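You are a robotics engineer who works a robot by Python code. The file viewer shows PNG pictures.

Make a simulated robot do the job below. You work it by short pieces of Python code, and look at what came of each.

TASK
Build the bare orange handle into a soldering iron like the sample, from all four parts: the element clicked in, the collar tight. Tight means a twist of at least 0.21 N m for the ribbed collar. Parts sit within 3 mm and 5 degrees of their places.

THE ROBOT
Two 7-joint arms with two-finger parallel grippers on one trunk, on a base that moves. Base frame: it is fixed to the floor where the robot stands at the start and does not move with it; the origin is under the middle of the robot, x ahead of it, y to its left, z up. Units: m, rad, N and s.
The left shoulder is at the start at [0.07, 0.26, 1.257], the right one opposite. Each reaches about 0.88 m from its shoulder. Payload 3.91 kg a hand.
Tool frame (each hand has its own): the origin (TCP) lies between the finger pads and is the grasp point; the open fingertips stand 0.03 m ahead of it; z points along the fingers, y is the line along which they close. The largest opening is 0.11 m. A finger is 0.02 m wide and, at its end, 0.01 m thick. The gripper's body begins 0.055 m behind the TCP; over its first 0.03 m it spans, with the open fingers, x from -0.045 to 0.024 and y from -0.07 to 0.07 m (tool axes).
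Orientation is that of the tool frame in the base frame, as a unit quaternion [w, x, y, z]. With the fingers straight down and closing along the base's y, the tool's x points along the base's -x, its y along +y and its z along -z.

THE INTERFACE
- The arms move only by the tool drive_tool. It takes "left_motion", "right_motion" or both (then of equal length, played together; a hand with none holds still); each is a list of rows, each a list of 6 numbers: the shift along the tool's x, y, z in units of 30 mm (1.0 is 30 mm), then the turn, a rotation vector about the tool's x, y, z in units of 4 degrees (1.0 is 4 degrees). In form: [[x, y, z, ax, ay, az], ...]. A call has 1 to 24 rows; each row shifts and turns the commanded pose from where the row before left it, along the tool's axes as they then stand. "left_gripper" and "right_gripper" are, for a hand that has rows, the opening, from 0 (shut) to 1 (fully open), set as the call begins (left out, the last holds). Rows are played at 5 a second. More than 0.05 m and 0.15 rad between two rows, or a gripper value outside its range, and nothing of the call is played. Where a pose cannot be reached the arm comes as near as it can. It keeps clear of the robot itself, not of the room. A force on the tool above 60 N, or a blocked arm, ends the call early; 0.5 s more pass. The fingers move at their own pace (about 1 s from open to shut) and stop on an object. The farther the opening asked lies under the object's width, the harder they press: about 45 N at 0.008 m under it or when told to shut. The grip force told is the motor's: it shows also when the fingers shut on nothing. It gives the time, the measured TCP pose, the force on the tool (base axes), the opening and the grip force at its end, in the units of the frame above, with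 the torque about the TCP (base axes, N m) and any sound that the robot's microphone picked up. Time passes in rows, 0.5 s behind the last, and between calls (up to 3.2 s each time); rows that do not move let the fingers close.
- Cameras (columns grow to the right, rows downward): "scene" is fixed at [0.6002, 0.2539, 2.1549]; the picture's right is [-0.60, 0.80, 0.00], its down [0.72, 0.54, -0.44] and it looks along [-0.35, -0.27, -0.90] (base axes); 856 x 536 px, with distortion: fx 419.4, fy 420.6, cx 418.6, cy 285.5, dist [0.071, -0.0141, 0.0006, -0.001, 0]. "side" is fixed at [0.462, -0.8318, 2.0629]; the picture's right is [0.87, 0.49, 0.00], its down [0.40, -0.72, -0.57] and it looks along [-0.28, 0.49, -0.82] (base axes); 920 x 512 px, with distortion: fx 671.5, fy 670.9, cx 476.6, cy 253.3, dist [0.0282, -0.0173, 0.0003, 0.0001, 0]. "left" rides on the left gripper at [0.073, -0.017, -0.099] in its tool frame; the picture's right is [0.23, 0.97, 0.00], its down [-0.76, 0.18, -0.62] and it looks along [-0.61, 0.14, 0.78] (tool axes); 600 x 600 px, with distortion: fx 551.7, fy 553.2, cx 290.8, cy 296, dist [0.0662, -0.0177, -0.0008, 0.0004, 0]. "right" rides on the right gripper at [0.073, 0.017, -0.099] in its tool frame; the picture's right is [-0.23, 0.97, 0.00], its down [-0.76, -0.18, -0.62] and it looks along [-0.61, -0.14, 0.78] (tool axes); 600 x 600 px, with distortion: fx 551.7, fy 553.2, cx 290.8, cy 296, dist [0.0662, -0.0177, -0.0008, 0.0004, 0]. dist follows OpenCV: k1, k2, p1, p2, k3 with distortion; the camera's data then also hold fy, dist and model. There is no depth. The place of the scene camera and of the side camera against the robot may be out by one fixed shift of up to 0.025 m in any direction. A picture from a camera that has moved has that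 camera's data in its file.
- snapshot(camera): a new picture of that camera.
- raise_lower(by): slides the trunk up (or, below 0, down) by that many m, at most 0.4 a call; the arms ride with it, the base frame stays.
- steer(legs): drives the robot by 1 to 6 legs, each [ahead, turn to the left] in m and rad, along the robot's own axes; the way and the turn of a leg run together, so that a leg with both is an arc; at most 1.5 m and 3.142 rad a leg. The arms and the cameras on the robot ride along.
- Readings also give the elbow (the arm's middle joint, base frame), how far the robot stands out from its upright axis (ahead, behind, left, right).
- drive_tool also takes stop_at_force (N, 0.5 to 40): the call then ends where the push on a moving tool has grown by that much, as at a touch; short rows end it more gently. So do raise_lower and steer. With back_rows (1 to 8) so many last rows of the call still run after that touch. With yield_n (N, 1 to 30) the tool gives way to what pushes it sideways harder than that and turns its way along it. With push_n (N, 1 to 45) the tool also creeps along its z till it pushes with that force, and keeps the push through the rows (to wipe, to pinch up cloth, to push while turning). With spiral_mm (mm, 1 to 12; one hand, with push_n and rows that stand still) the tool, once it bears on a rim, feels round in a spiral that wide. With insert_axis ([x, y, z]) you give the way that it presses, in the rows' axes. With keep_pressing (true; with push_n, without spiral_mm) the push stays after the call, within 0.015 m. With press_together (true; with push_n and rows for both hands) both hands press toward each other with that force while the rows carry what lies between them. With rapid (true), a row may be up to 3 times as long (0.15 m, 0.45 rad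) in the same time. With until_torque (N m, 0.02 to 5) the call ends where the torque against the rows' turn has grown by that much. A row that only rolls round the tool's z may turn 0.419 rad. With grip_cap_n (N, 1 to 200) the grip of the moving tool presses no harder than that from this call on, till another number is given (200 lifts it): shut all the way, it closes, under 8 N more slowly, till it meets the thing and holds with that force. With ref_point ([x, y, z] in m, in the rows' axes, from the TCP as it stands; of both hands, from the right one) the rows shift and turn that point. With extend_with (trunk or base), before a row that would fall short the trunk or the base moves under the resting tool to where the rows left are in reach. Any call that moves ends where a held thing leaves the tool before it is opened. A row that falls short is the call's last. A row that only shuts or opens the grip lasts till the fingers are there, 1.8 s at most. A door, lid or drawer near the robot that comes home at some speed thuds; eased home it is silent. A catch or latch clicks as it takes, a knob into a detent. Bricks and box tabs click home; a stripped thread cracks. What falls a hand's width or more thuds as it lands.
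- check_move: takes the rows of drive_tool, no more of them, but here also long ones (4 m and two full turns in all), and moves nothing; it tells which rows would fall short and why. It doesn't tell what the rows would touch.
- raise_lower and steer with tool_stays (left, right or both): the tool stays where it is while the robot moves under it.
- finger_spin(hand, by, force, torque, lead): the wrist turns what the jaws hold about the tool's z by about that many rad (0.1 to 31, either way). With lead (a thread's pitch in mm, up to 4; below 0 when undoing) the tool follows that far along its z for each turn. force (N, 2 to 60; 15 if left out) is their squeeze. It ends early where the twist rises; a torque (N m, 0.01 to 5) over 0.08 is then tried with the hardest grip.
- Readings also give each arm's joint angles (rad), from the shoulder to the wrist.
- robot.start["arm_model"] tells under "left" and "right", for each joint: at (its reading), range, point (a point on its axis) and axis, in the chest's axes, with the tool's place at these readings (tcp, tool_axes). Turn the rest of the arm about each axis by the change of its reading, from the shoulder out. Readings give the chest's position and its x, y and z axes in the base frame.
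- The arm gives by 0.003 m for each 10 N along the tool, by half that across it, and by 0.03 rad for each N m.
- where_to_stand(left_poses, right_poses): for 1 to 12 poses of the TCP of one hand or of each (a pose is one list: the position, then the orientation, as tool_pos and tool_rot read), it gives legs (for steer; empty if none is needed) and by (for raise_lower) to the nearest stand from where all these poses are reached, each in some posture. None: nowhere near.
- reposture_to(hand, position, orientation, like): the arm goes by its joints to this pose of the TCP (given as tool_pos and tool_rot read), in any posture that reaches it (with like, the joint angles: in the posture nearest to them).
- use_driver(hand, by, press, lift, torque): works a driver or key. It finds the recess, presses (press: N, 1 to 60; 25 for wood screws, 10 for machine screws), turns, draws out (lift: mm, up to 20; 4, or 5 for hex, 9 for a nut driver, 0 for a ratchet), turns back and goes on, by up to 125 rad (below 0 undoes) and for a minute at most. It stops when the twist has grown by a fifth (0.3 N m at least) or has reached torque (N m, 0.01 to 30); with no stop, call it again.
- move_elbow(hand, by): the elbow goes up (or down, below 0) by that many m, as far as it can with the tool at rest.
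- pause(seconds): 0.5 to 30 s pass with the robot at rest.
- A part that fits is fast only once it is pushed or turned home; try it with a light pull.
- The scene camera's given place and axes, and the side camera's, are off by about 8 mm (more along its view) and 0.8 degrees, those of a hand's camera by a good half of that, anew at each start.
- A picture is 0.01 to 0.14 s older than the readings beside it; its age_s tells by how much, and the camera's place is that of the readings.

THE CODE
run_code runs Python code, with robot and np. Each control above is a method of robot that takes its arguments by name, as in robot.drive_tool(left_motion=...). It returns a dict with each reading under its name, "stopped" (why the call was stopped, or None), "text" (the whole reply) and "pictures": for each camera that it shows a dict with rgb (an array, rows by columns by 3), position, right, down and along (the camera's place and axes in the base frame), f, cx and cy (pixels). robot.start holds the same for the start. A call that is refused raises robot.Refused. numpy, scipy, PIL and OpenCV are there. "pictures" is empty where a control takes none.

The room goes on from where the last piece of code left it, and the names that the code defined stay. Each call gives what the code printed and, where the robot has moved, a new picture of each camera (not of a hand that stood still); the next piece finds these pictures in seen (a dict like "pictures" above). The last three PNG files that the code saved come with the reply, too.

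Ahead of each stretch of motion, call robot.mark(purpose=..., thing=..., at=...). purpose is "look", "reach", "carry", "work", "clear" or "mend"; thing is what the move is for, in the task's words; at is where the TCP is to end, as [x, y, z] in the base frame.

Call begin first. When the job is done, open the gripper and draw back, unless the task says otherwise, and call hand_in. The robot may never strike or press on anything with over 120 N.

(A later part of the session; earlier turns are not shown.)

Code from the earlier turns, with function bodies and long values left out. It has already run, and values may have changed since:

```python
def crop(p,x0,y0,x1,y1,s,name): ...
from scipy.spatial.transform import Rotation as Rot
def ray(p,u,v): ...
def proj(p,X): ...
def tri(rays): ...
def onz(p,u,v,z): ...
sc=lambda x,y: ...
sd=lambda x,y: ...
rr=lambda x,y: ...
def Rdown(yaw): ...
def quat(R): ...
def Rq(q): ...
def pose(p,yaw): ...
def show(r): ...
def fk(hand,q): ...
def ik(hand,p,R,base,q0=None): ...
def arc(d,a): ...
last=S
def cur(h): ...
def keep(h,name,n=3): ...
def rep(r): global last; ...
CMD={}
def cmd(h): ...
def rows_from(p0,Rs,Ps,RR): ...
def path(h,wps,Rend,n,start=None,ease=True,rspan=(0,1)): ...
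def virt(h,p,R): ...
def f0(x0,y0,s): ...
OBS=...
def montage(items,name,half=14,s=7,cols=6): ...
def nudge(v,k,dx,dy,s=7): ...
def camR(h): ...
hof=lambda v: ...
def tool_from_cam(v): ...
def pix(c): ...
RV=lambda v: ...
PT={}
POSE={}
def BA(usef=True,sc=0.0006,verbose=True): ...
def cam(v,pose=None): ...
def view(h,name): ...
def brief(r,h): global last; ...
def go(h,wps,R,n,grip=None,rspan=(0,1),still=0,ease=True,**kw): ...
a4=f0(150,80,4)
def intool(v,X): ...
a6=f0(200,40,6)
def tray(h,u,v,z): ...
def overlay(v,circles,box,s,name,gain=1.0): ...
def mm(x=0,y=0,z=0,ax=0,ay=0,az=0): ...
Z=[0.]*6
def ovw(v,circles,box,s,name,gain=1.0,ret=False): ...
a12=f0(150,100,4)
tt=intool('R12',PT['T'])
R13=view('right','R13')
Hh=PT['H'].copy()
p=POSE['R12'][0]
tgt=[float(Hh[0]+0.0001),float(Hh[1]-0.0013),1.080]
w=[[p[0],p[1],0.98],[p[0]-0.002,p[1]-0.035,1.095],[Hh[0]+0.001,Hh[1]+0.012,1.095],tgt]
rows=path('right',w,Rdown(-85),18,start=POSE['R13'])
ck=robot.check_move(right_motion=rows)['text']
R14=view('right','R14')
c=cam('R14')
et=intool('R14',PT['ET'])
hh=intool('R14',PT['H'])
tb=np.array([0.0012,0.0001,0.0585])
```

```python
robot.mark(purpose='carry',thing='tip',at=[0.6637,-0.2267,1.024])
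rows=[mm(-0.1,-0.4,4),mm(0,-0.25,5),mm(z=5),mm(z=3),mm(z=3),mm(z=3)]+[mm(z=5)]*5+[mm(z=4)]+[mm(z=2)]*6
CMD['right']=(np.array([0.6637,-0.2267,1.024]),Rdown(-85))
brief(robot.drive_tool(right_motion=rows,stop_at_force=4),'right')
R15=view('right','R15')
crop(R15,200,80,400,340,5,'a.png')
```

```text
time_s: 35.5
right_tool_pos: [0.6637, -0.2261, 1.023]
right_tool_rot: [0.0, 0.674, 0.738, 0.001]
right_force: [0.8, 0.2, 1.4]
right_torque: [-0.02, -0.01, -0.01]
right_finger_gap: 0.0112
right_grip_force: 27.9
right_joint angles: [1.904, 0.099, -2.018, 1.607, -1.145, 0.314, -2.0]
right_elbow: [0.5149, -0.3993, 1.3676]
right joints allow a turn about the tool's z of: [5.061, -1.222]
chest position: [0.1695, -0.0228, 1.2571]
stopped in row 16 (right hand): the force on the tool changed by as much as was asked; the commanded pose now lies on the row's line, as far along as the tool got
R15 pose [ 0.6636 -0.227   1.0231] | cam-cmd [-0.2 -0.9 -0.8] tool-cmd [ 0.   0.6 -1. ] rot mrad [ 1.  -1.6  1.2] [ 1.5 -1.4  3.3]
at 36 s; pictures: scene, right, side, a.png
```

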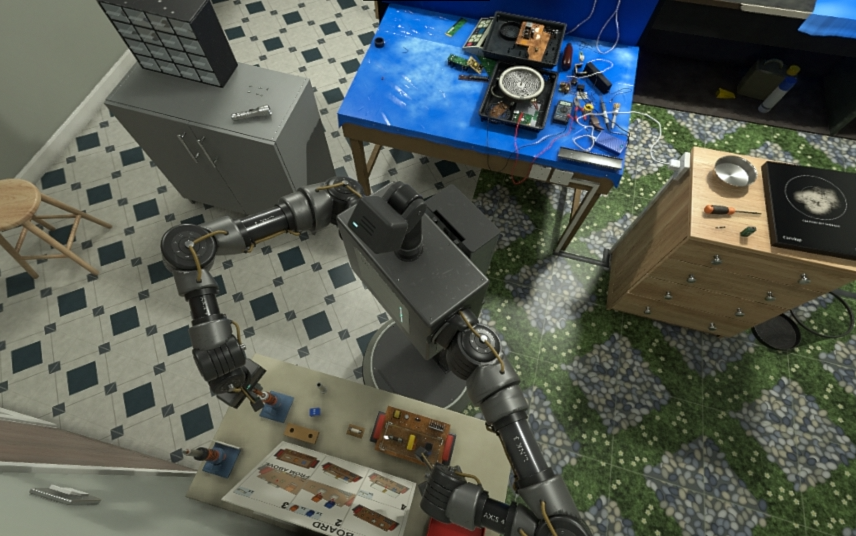

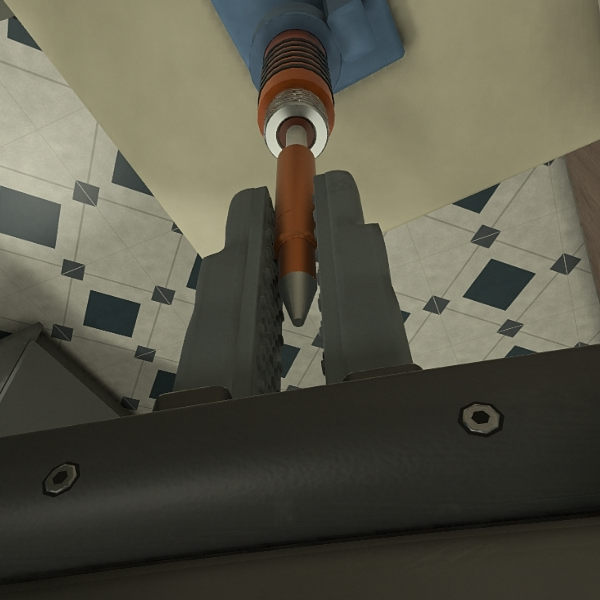

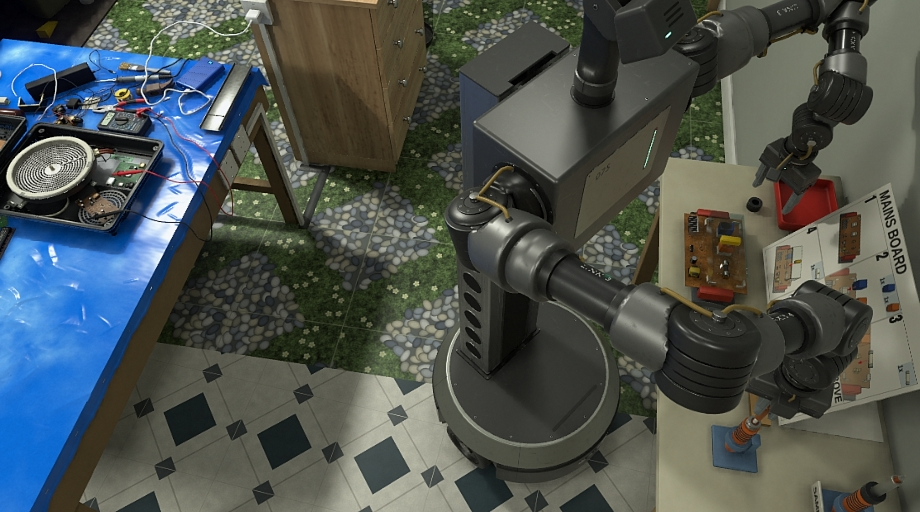

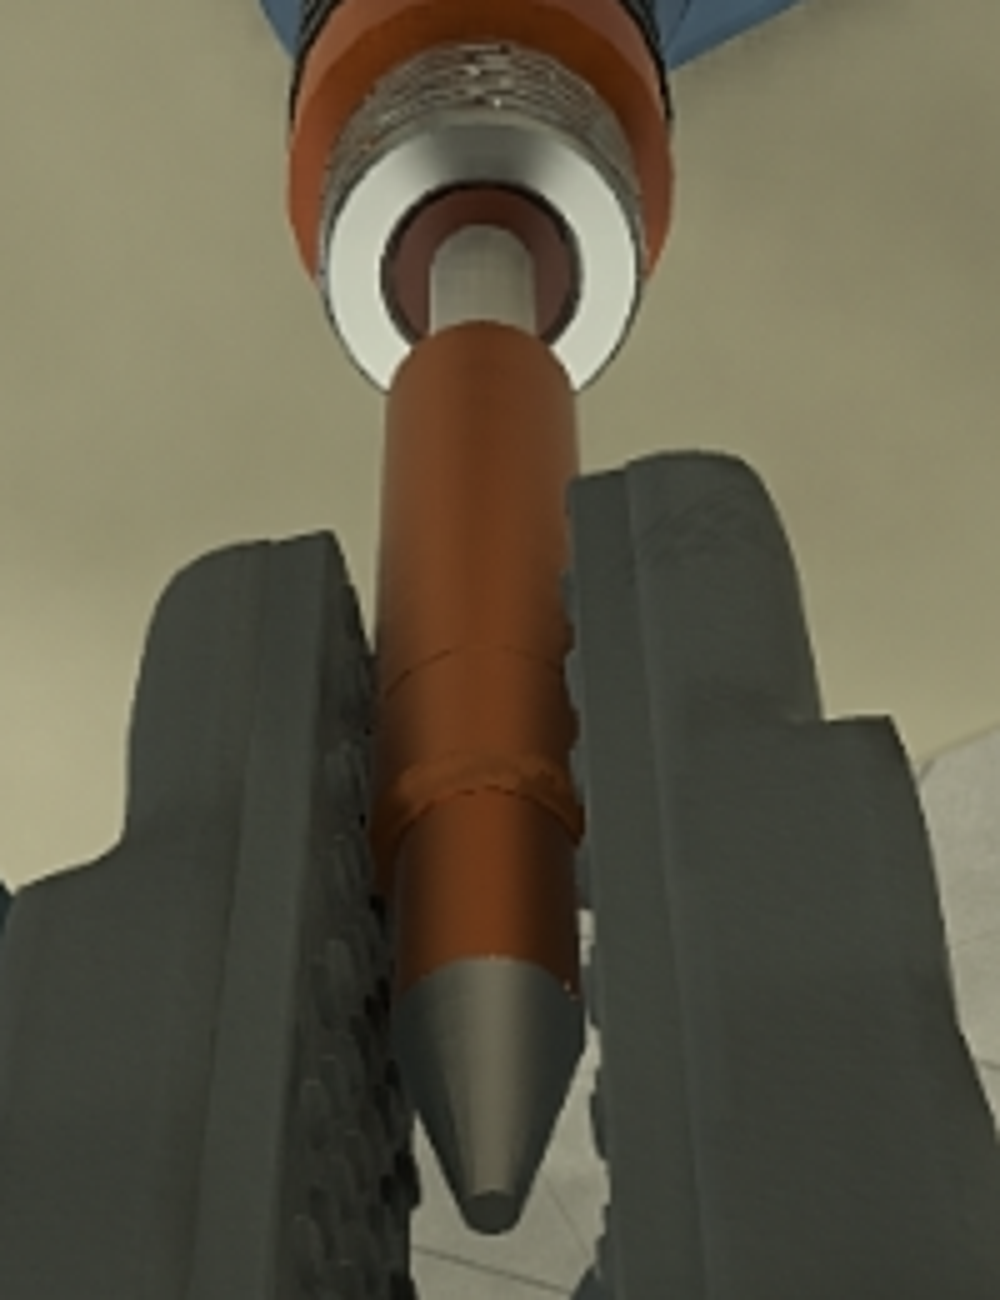

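```python
robot.mark(purpose='clear',thing='tip',at=[0.6637,-0.2267,1.023])
brief(robot.drive_tool(right_motion=[Z],right_gripper=0.33),'right')
R16=view('right','R16')
assert last['right_finger_gap']>0.033
p=POSE['R16'][0];Sl=PT['Sl'].copy()
tgt=[float(Sl[0]),float(Sl[1]),0.868]
w=[p+[-0.006,0.06,0.004],[Sl[0],Sl[1],1.0],[Sl[0],Sl[1],0.93],tgt]
rows=path('right',w,Rdown(-85),14,start=POSE['R16']);print(path.P)
ck=robot.check_move(right_motion=rows)['text'];print(ck);assert 'every row' in ck
robot.mark(purpose='reach',thing='sleeve',at=tgt)
go('right',w,Rdown(-85),14)
R17=view('right','R17')
c=cam('R17')
for k in ('Sl','r1','r2','r3','r4','p1','p2'):print(k,proj(c,PT[k]).round(1))
sc_=[([Sl[0],Sl[1],z],r,col) for z,r,col in[(0.80,0.011,'lime'),(0.872,0.008,'yellow'),(0.872,0.0052,'red')]]
ovw('R17',sc_,(150,80,450,380),4,'a.png',1.2)
crop(R16,150,80,450,380,4,'b.png')
```

```text
time_s: 36.2
right_tool_pos: [0.6634, -0.228, 1.0222]
right_tool_rot: [0.0, 0.674, 0.738, 0.001]
right_force: [0.2, -0.8, 0.7]
right_mean force: [0.21, 0.04, 0.72]
right_torque: [0.0, 0.02, -0.02]
right_finger_gap: 0.0359
right_grip_force: 0.0
right_joint angles: [1.904, 0.101, -2.018, 1.611, -1.145, 0.312, -1.998]
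right_elbow: [0.5145, -0.4008, 1.3696]
right joints allow a turn about the tool's z of: [5.061, -1.222]
chest position: [0.1696, -0.0228, 1.2571]
R16 pose [ 0.6634 -0.2276  1.0228] | cam-cmd [-0.3 -0.6 -0.9] tool-cmd [-0.3 -1.3 -1.8] rot mrad [ 1.9 -1.3  2.3] [ 1.5 -1.4  3.3]
[[ 0.663  -0.2235  1.023 ]
 [ 0.6619 -0.212   1.0238]
 [ 0.6591 -0.1944  1.0247]
 [ 0.6481 -0.1748  1.0236]
 [ 0.6257 -0.1617  1.0188]
 [ 0.5986 -0.1536  1.0123]
 [ 0.5713 -0.1471  1.0012]
 [ 0.5514 -0.1424  0.9796]
 [ 0.5487 -0.1418  0.9509]
 [ 0.5487 -0.1418  0.9244]
 [ 0.5487 -0.1418  0.9016]
 [ 0.5487 -0.1418  0.8838]
 [ 0.5487 -0.1418  0.8721]
 [ 0.5487 -0.1418  0.868 ]]
every row is in reach
time_s: 39.3
right_tool_pos: [0.5477, -0.1398, 0.8672]
right_tool_rot: [0.0, 0.678, 0.735, 0.0]
right_force: [-0.4, 0.1, -0.5]
right_torque: [-0.01, -0.01, -0.02]
right_finger_gap: 0.0359
right_grip_force: 0.0
right_joint angles: [1.59, -0.063, -2.077, 1.838, -1.075, -0.108, -1.625]
right_elbow: [0.5427, -0.3441, 1.2493]
right joints allow a turn about the tool's z of: [4.712, -1.396]
chest position: [0.1696, -0.0226, 1.2571]
R17 pose [ 0.5474 -0.1399  0.8688] | cam-cmd [-1.5  1.8  1.8] tool-cmd [-1.   2.  -0.8] rot mrad [ 0.4  1.6 -7.1] [ 0.   0.  -6.6]
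Sl [304.6 292.7]
r1 [632.3  55.9]
r2 [561.6 -28.4]
r3 [486.4  49. ]
r4 [555.2 122.1]
p1 [512.7 277.9]
p2 [560.9 405.4]
at 39 s; pictures: scene, right, side, a.png, b.png
```

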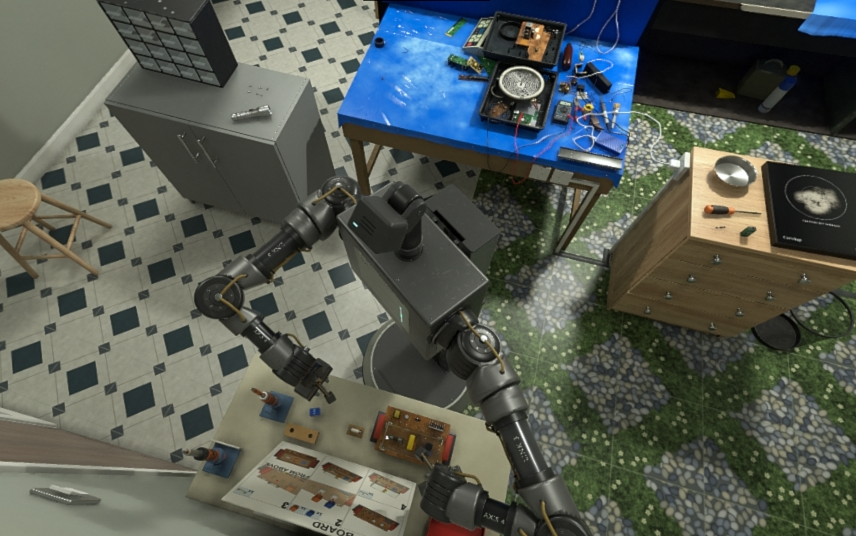

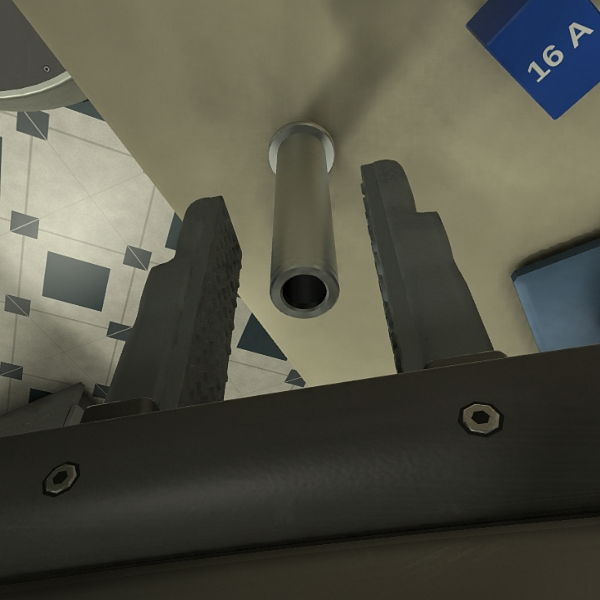

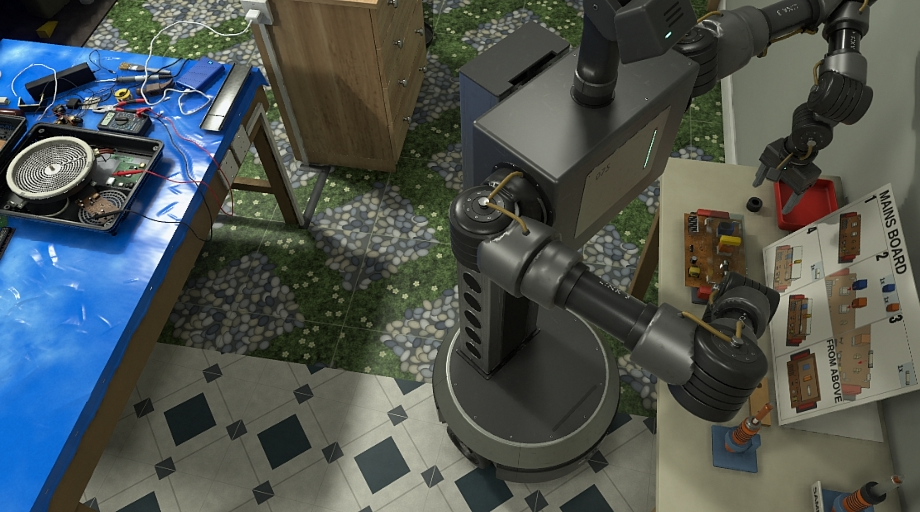

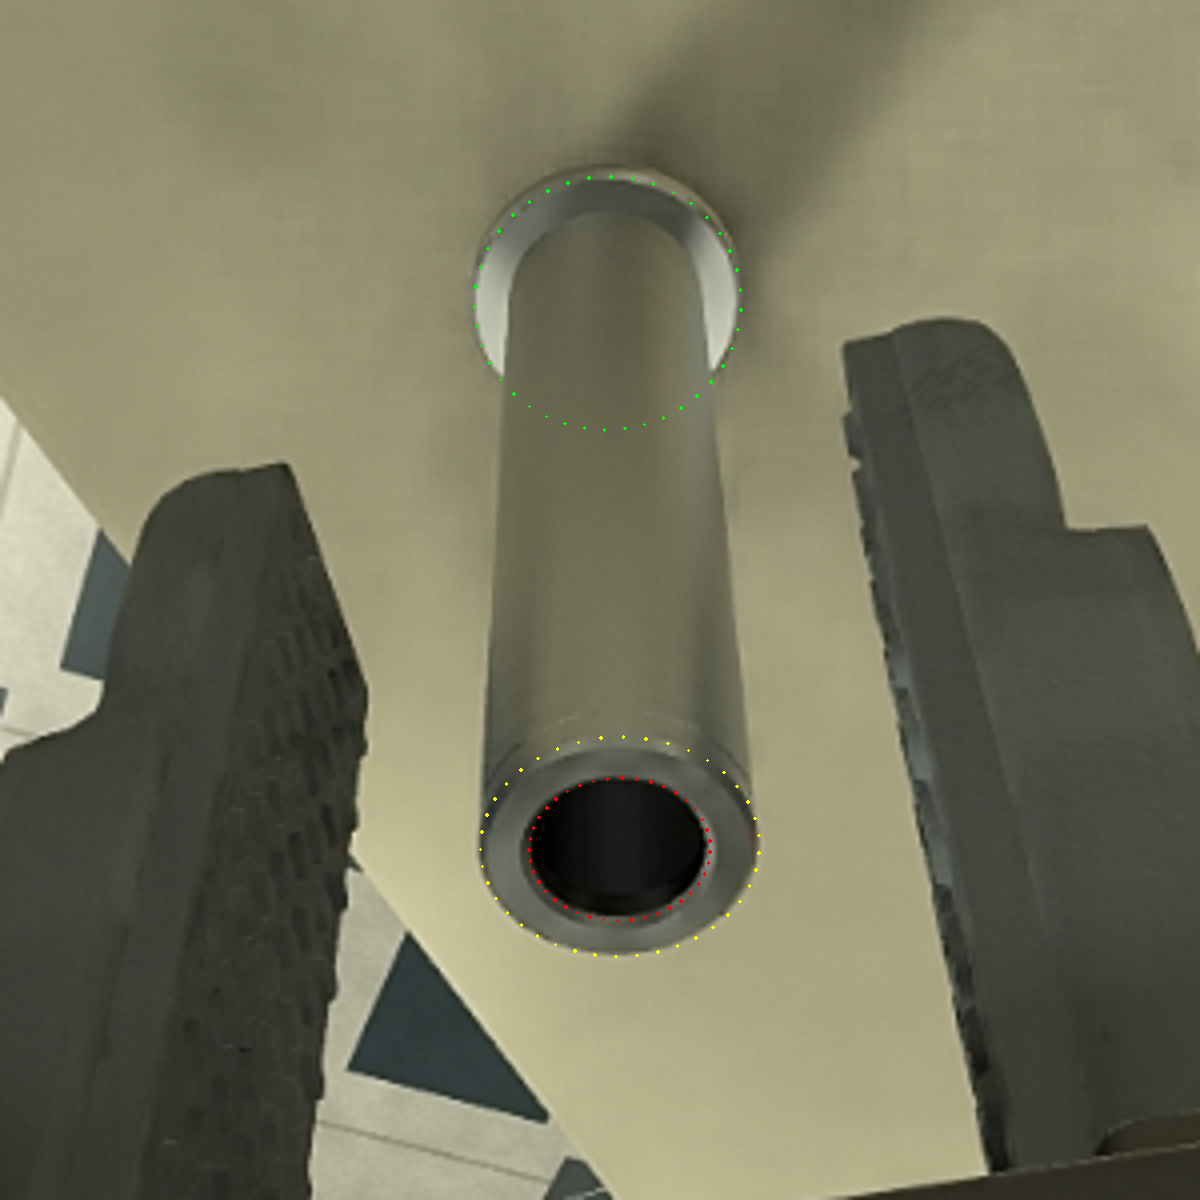

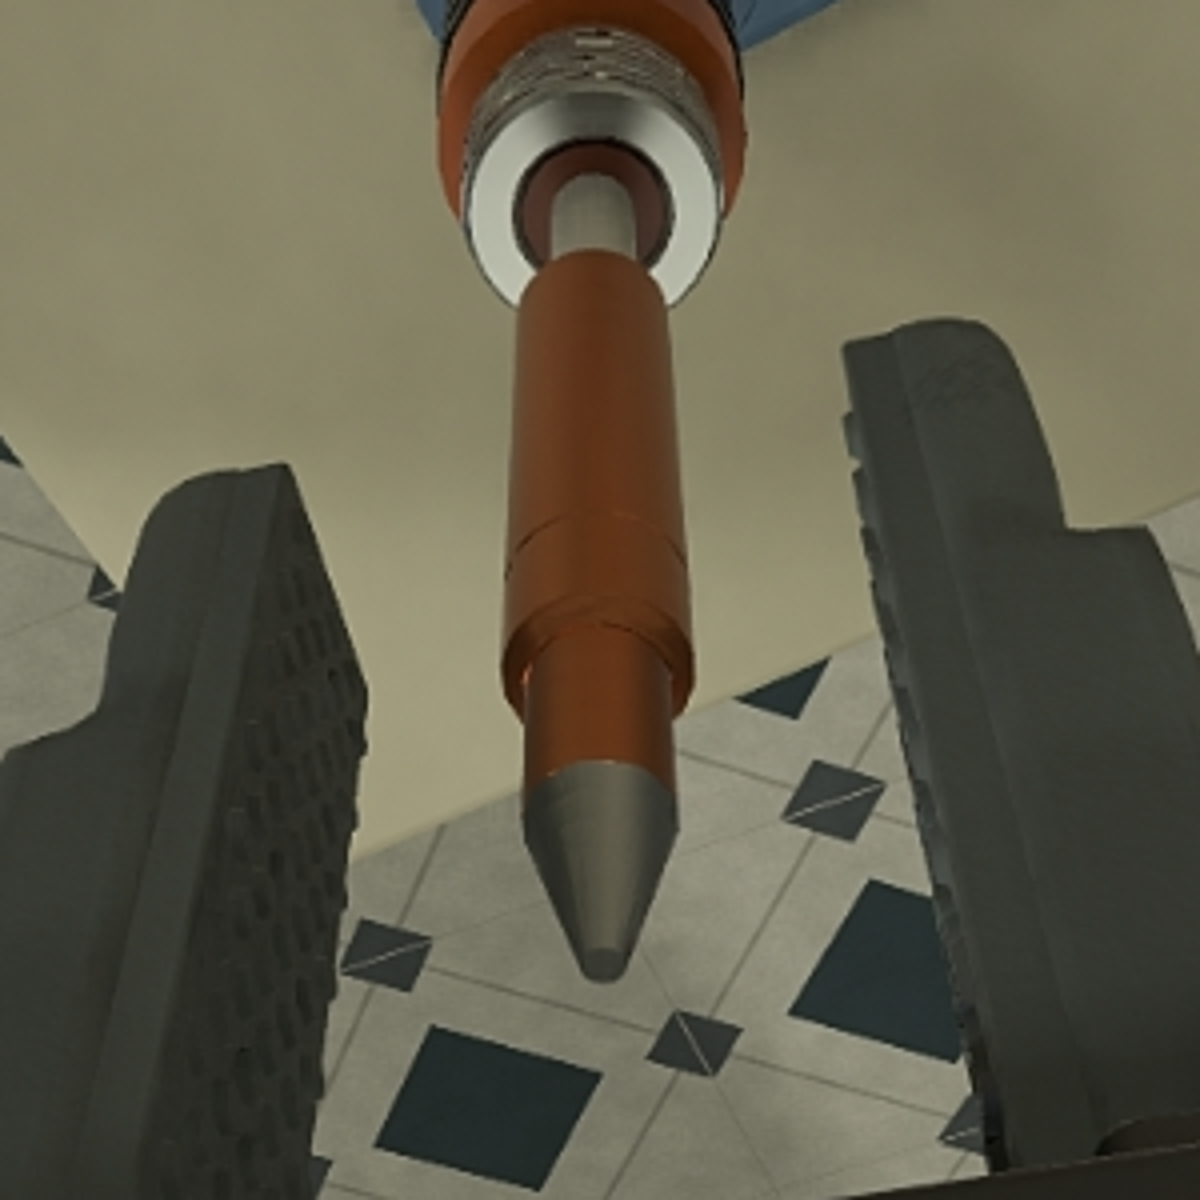

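```python
OBS['R17']={'Sl':a4(618,850),'r3':(486,49),'r4':(555,120.5),'p1':(510.5,276.5)}
OBS['R16']={'H':a4(594,216)}
BA(True,sc=0.0006,verbose=False)
st=intool('R17',PT['Sl']);print('sleeve in tool',st,PT['Sl'],POSE['R17'][0])
assert abs(st[1])<0.002
robot.mark(purpose='reach',thing='sleeve',at=tgt)
brief(robot.drive_tool(right_motion=[mm(st[0]*500,st[1]*700),Z,Z,Z],right_gripper=0,grip_cap_n=30),'right')
R18=view('right','R18')
crop(R18,150,80,450,380,4,'a.png')
montage([(v,k,uv) for v in('R16','R17') for k,uv in OBS[v].items()],'b.png')
```

```text
sleeve in tool [-0.0018  0.001  -0.0033] [ 0.5487 -0.1417  0.8723] [ 0.5475 -0.14    0.8691]
time_s: 40.5
right_tool_pos: [0.5501, -0.1417, 0.8686]
right_tool_rot: [0.0, 0.678, 0.735, 0.0]
right_force: [0.8, 0.8, -0.1]
right_mean force: [0.24, 0.21, -0.17]
right_torque: [0.0, -0.01, 0.01]
right_finger_gap: 0.015
right_grip_force: 30.1
right_joint angles: [1.592, -0.063, -2.077, 1.833, -1.073, -0.105, -1.632]
right_elbow: [0.5409, -0.3446, 1.2498]
right joints allow a turn about the tool's z of: [4.712, -1.396]
chest position: [0.1696, -0.0228, 1.2571]
R18 pose [ 0.5495 -0.1415  0.8692] | cam-cmd [0.4 0.4 1.5] tool-cmd [1.4 0.1 0.6] rot mrad [-3.1  0.8 -8.2] [ 0.   0.  -6.6]
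at 41 s; pictures: scene, right, side, a.png, b.png
```

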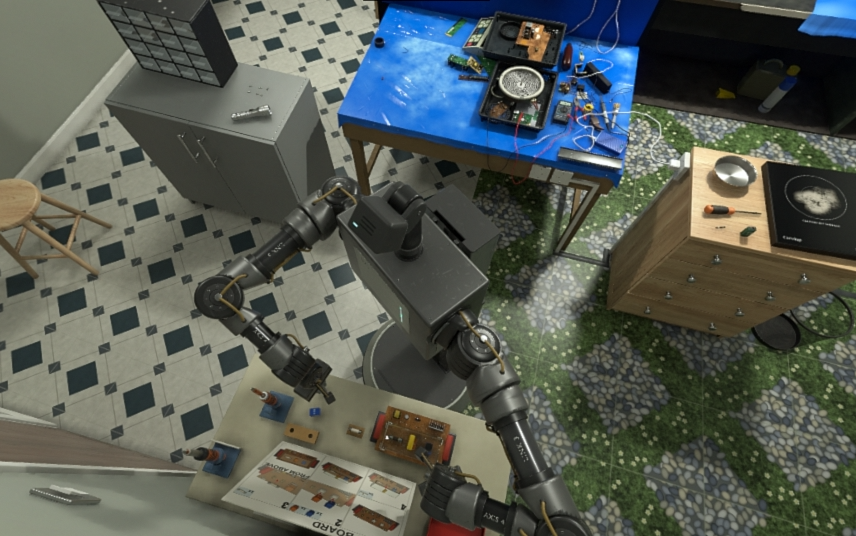

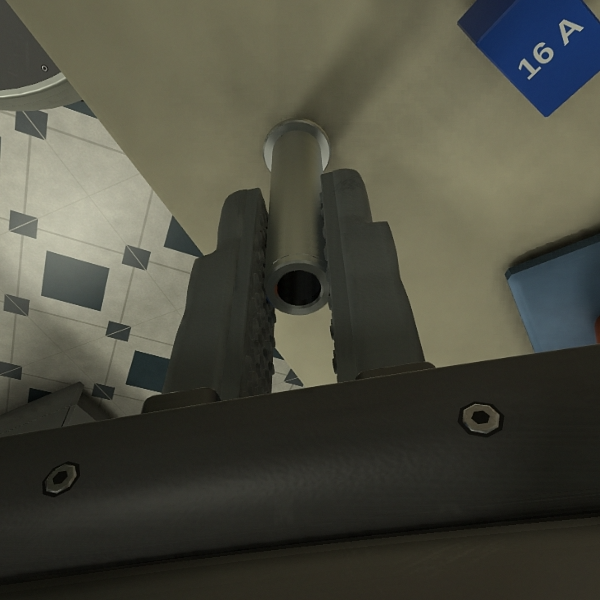

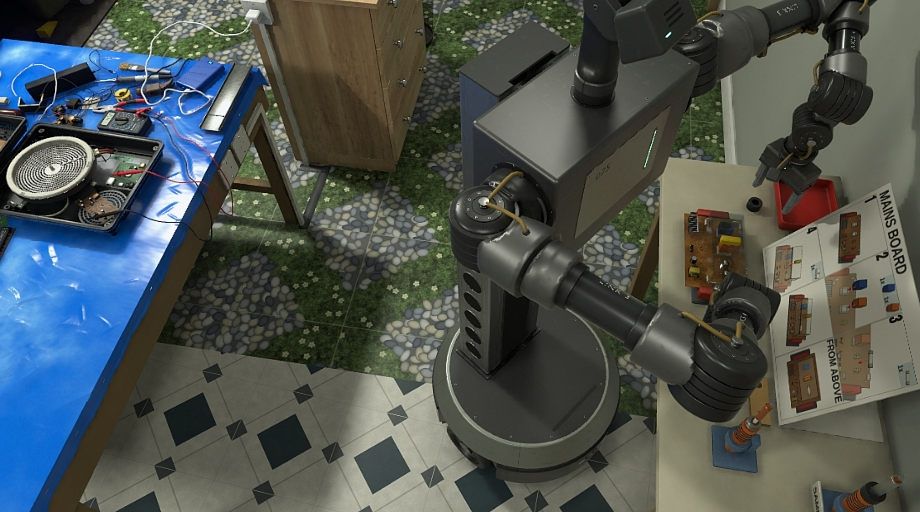

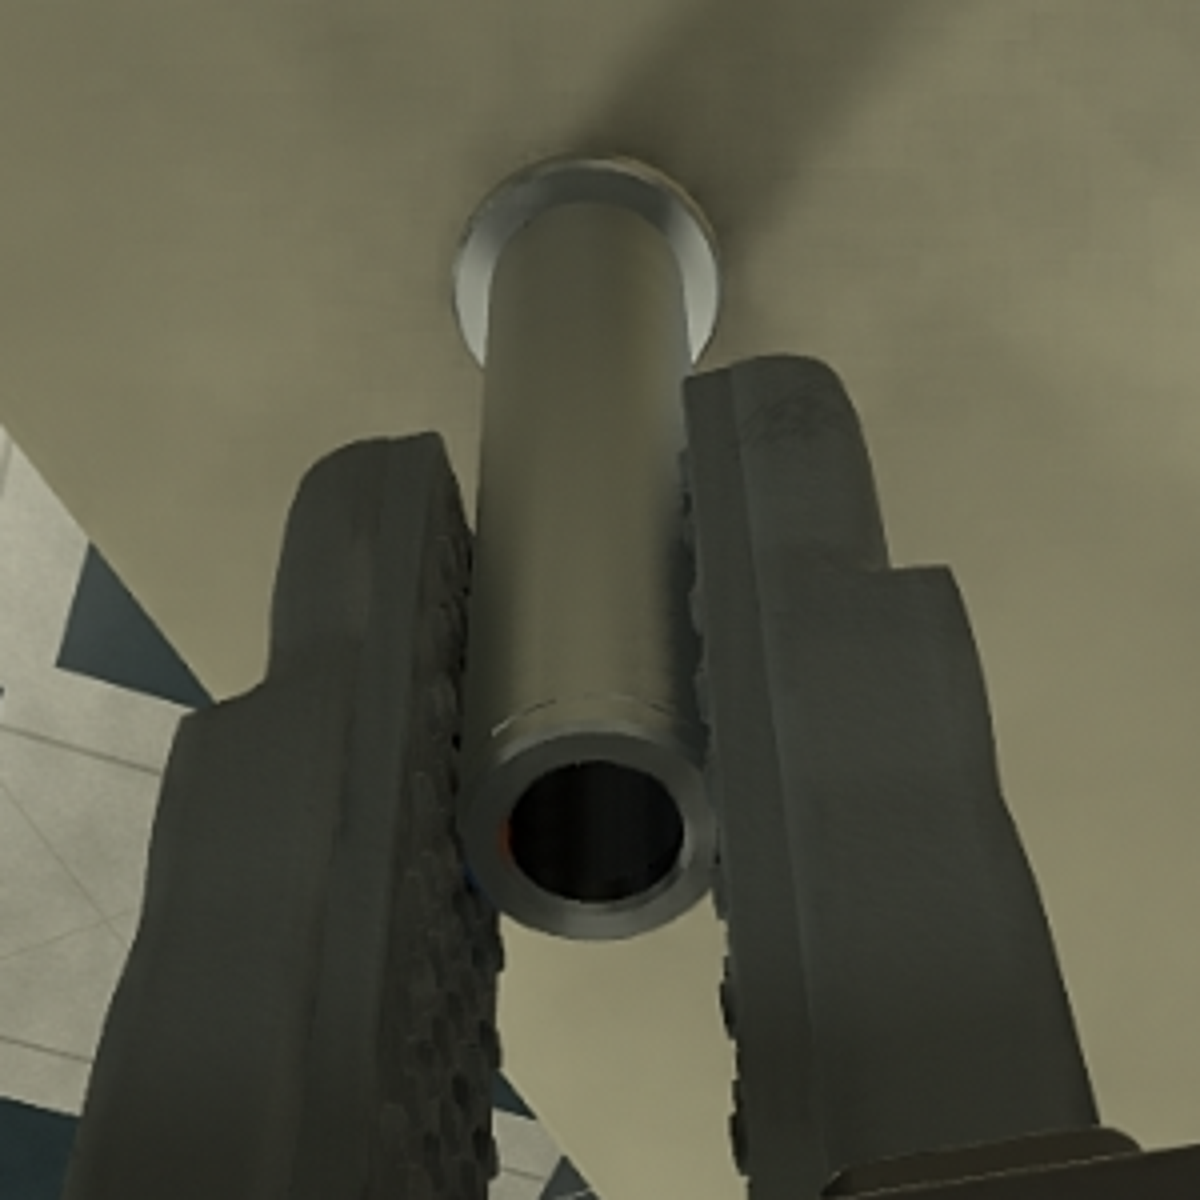

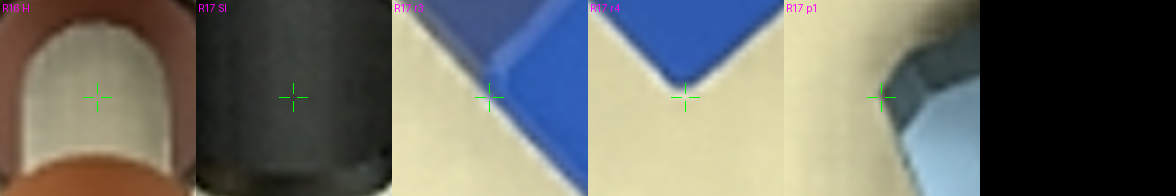

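```python
st=tray('right',*a4(596,834),-0.0033);sb=tray('right',*a4(586,294),0.0685);print(st,sb)
Hh=PT['H'].copy();p=POSE['R18'][0]
tgt=(np.array([Hh[0],Hh[1],1.124])-Rdown(-85)@[st[0],0,0]).tolist()
w=[[p[0],p[1],1.0],[p[0]+0.025,p[1]-0.018,1.14],[Hh[0]-0.01,Hh[1]+0.007,1.14],tgt]
rows=path('right',w,Rdown(-85),18,start=POSE['R18']);print(np.c_[np.linalg.norm(path.P[:,:2]-Hh[:2],axis=1),path.P[:,2]-0.071-1.04].T)
ck=robot.check_move(right_motion=rows)['text'];print(ck);assert 'every row' in ck
robot.mark(purpose='carry',thing='sleeve',at=tgt)
go('right',w,Rdown(-85),18,rspan=(0.2,0.9))
R19=view('right','R19')
c=cam('R19')
for k in ('H','p4','p2','tc'):print(k,proj(c,PT[k]).round(1))
crop(R19,200,0,400,200,6,'a.png')
```

```text
[-0.0004  0.0001 -0.0033] [-0.0002 -0.0003  0.0685]
[[ 0.1418  0.1418  0.1418  0.1418  0.1416  0.1408  0.1387  0.1349  0.1296
   0.1225  0.1103  0.0903  0.0654  0.0421  0.0227  0.0087  0.0023  0.0004]
 [-0.2385 -0.2291 -0.2142 -0.1948 -0.1715 -0.1452 -0.1166 -0.0867 -0.0562
  -0.0261  0.0013  0.0215  0.0289  0.0286  0.027   0.0225  0.0157  0.013 ]]
every row is in reach
time_s: 44.5
right_tool_pos: [0.6634, -0.2234, 1.1235]
right_tool_rot: [0.0, 0.674, 0.739, 0.0]
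right_force: [0.7, 0.4, -0.3]
right_torque: [0.01, 0.0, 0.05]
right_finger_gap: 0.015
right_grip_force: 30.2
right_joint angles: [2.112, 0.089, -2.0, 1.588, -1.185, 0.531, -2.018]
right_elbow: [0.4838, -0.3859, 1.4396]
right joints allow a turn about the tool's z of: [5.061, -1.047]
chest position: [0.1696, -0.0228, 1.2566]
R19 pose [ 0.6636 -0.2231  1.1243] | cam-cmd [0.  2.2 0.8] tool-cmd [-0.3  1.8 -0.5] rot mrad [1.  0.4 2.5] [0.  0.  4.7]
H [296.9  57.9]
p4 [384.   18.3]
p2 [282.6  74. ]
tc [242.4 230.2]
at 45 s; pictures: scene, right, side, a.png
```

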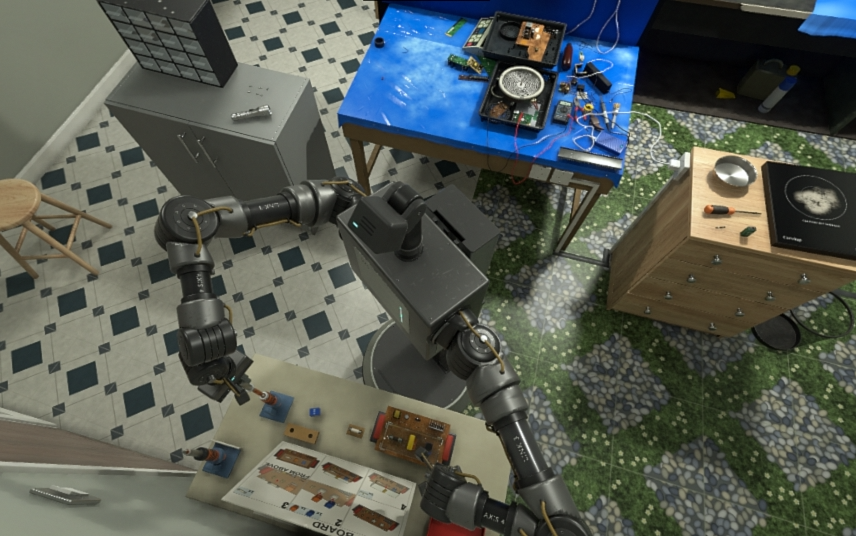

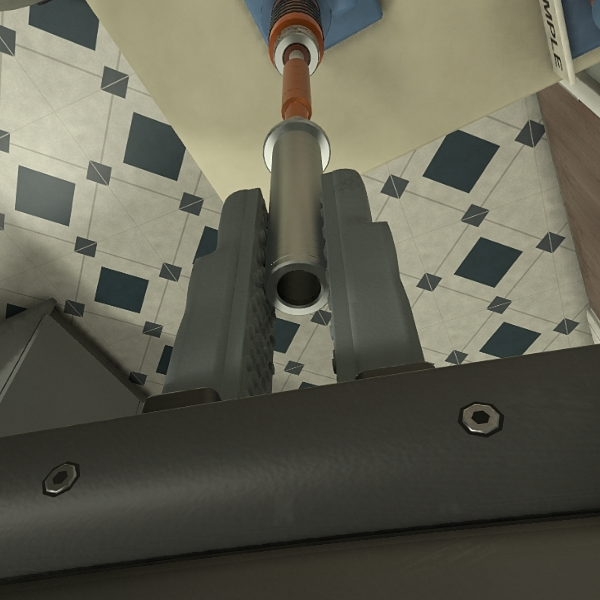

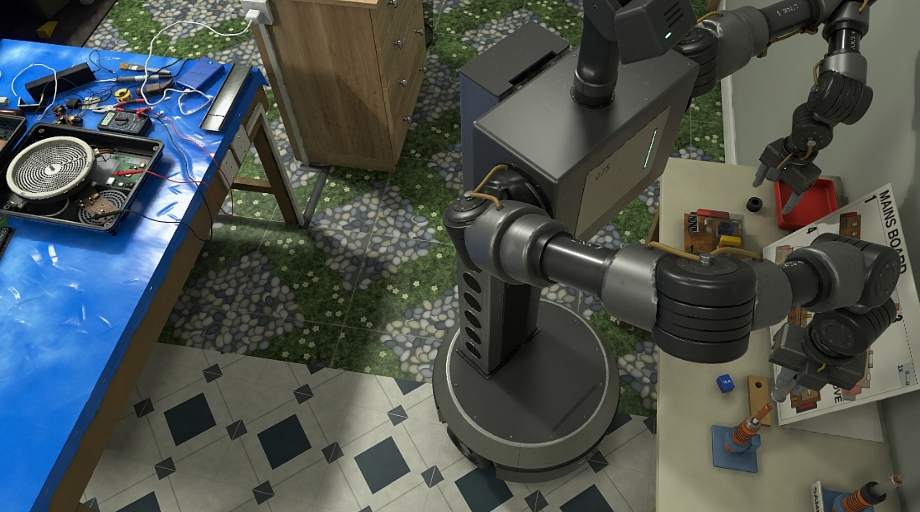

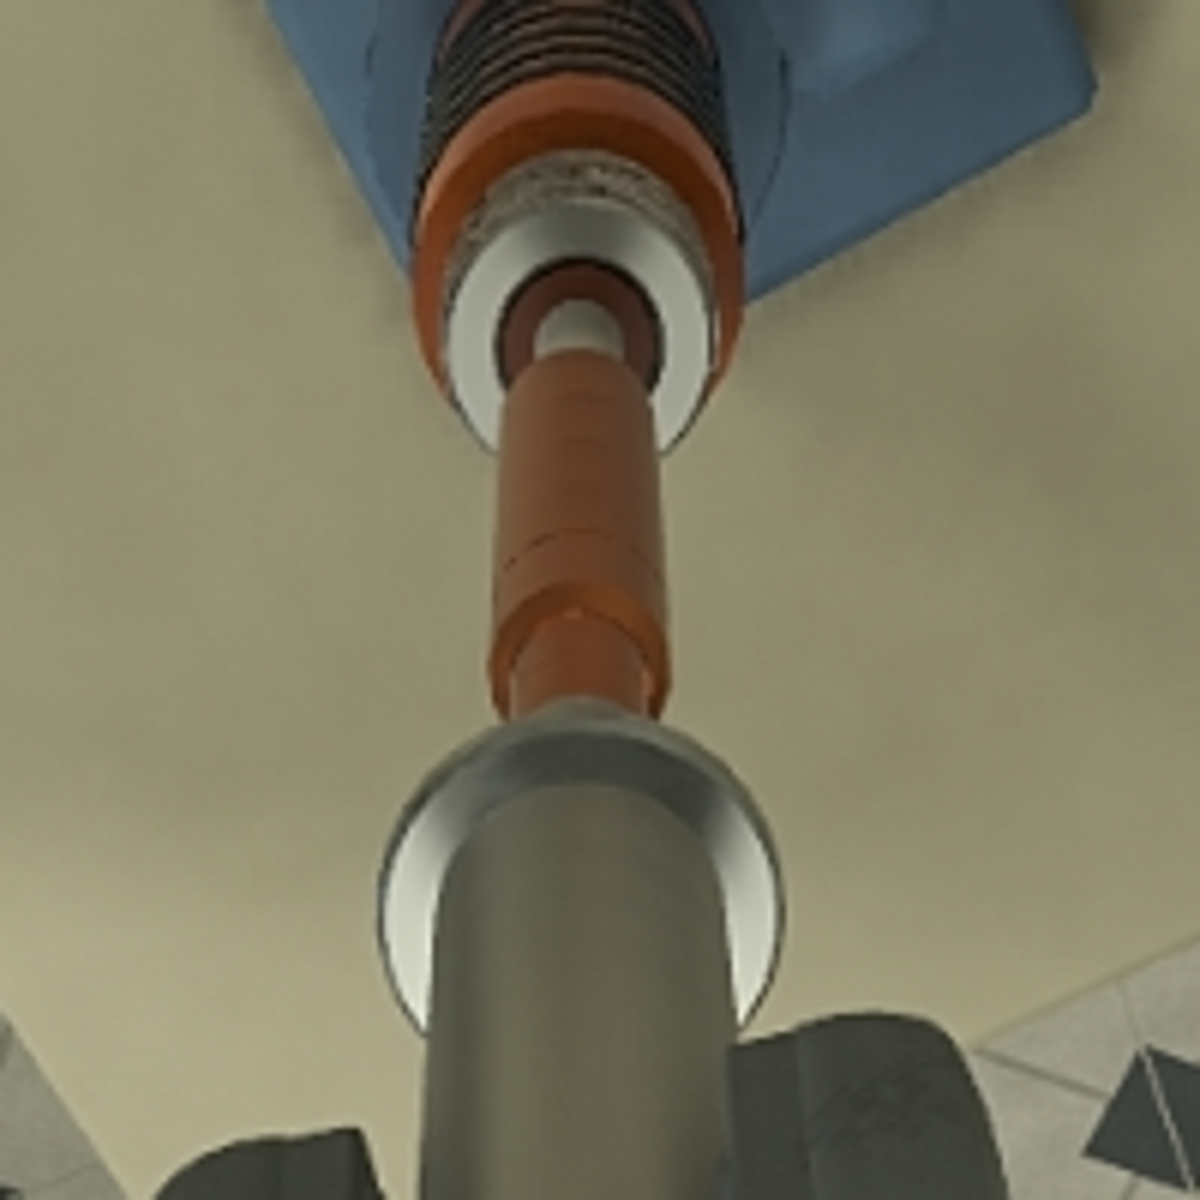

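```python
a19=f0(200,0,6)
OBS['R19']={'H':a19(579.5,341),'p4':a19(1103,108)}
BA(True,sc=0.0006,verbose=False)
Hh=PT['H'].copy()
print(Hh,POSE['R19'][0],Rot.from_matrix(POSE['R19'][1]@Rdown(-85).T).as_rotvec()*1e3)
hh=intool('R19',Hh);sh=intool('R19',[*Hh[:2],1.0125]);print('H',hh,'shoulder',sh,'seen',tray('right',*a19(579,671),sh[2]))
overlay('R19',[(sh,0.006,'lime'),(hh,0.0067,'lime'),(sb,0.011,'yellow')],(240,20,360,190),7,'a.png',1.2)
```

```text
[ 0.6637 -0.2254  0.9439] [ 0.6638 -0.2235  1.1244] [0.3587 0.094  3.3675]
H [-0.002  -0.0002  0.1805] shoulder [-0.0019 -0.0002  0.1119] seen [-0.0027 -0.0007  0.1119]
at 45 s; pictures: a.png
```

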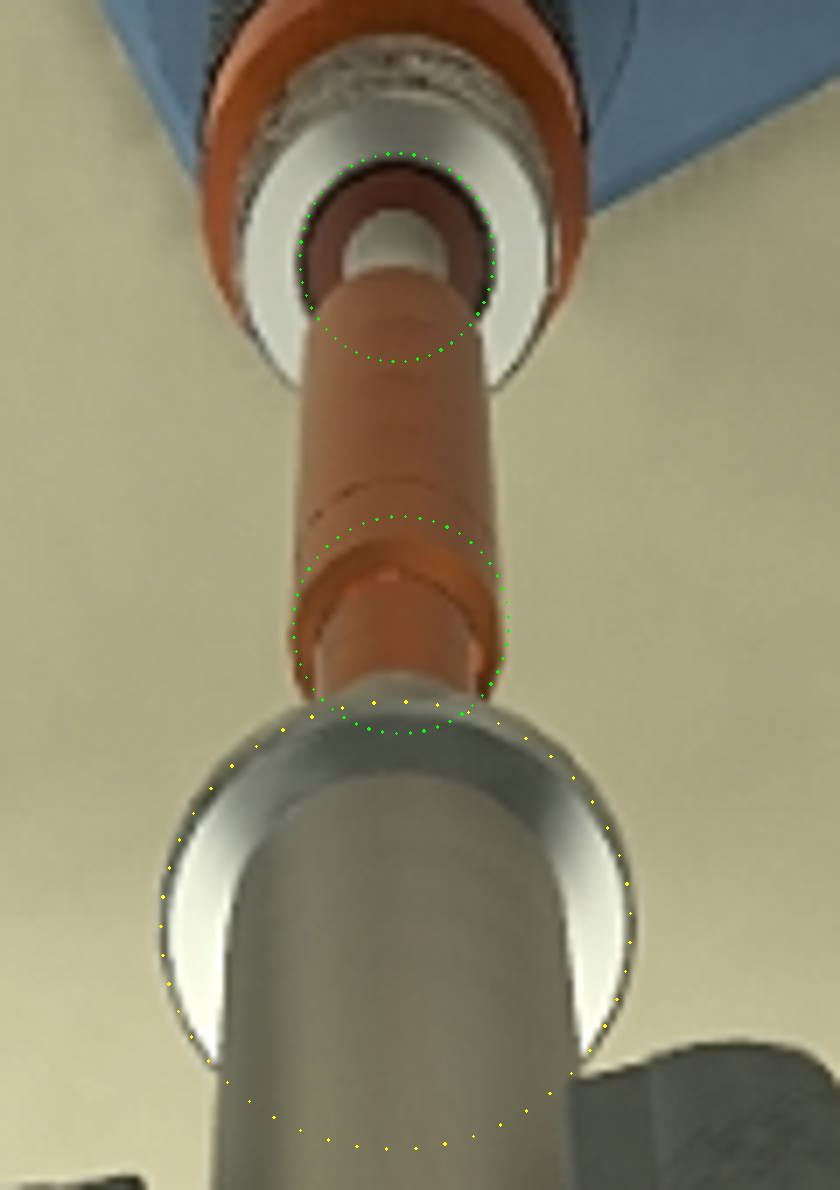

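```python
robot.mark(purpose='carry',thing='sleeve',at=[0.6637,-0.2253,1.0145])
rows=[mm(-0.7,0,5),mm(-0.8,-0.1,8),mm(-0.4,0,8),mm(z=8),mm(z=8)]+[mm(z=3)]*3+[mm(z=8.3)]*7+[mm(z=2)]*5
CMD['right']=(np.array([0.6637,-0.2253,1.0145]),Rdown(-85))
brief(robot.drive_tool(right_motion=rows,stop_at_force=4),'right')
R20=view('right','R20')
crop(R20,180,80,420,380,4,'a.png')
```

```text
time_s: 50.5
right_tool_pos: [0.6631, -0.2254, 1.0138]
right_tool_rot: [0.0, 0.675, 0.738, 0.0]
right_force: [0.2, 0.0, 0.7]
right_torque: [-0.01, -0.03, 0.02]
right_finger_gap: 0.015
right_grip_force: 30.0
right_joint angles: [1.909, 0.082, -2.065, 1.606, -1.096, 0.323, -1.986]
right_elbow: [0.5171, -0.3938, 1.3707]
right joints allow a turn about the tool's z of: [5.061, -1.222]
chest position: [0.1695, -0.0228, 1.2566]
stopped in row 20 (right hand): the force on the tool changed by as much as was asked; the commanded pose now lies on the row's line, as far along as the tool got
R20 pose [ 0.663  -0.2259  1.0142] | cam-cmd [-0.8 -0.9 -0. ] tool-cmd [-0.6 -0.1 -0.7] rot mrad [-0.7  1.   1.4] [0.  0.  1.8]
at 51 s; pictures: scene, right, side, a.png
```

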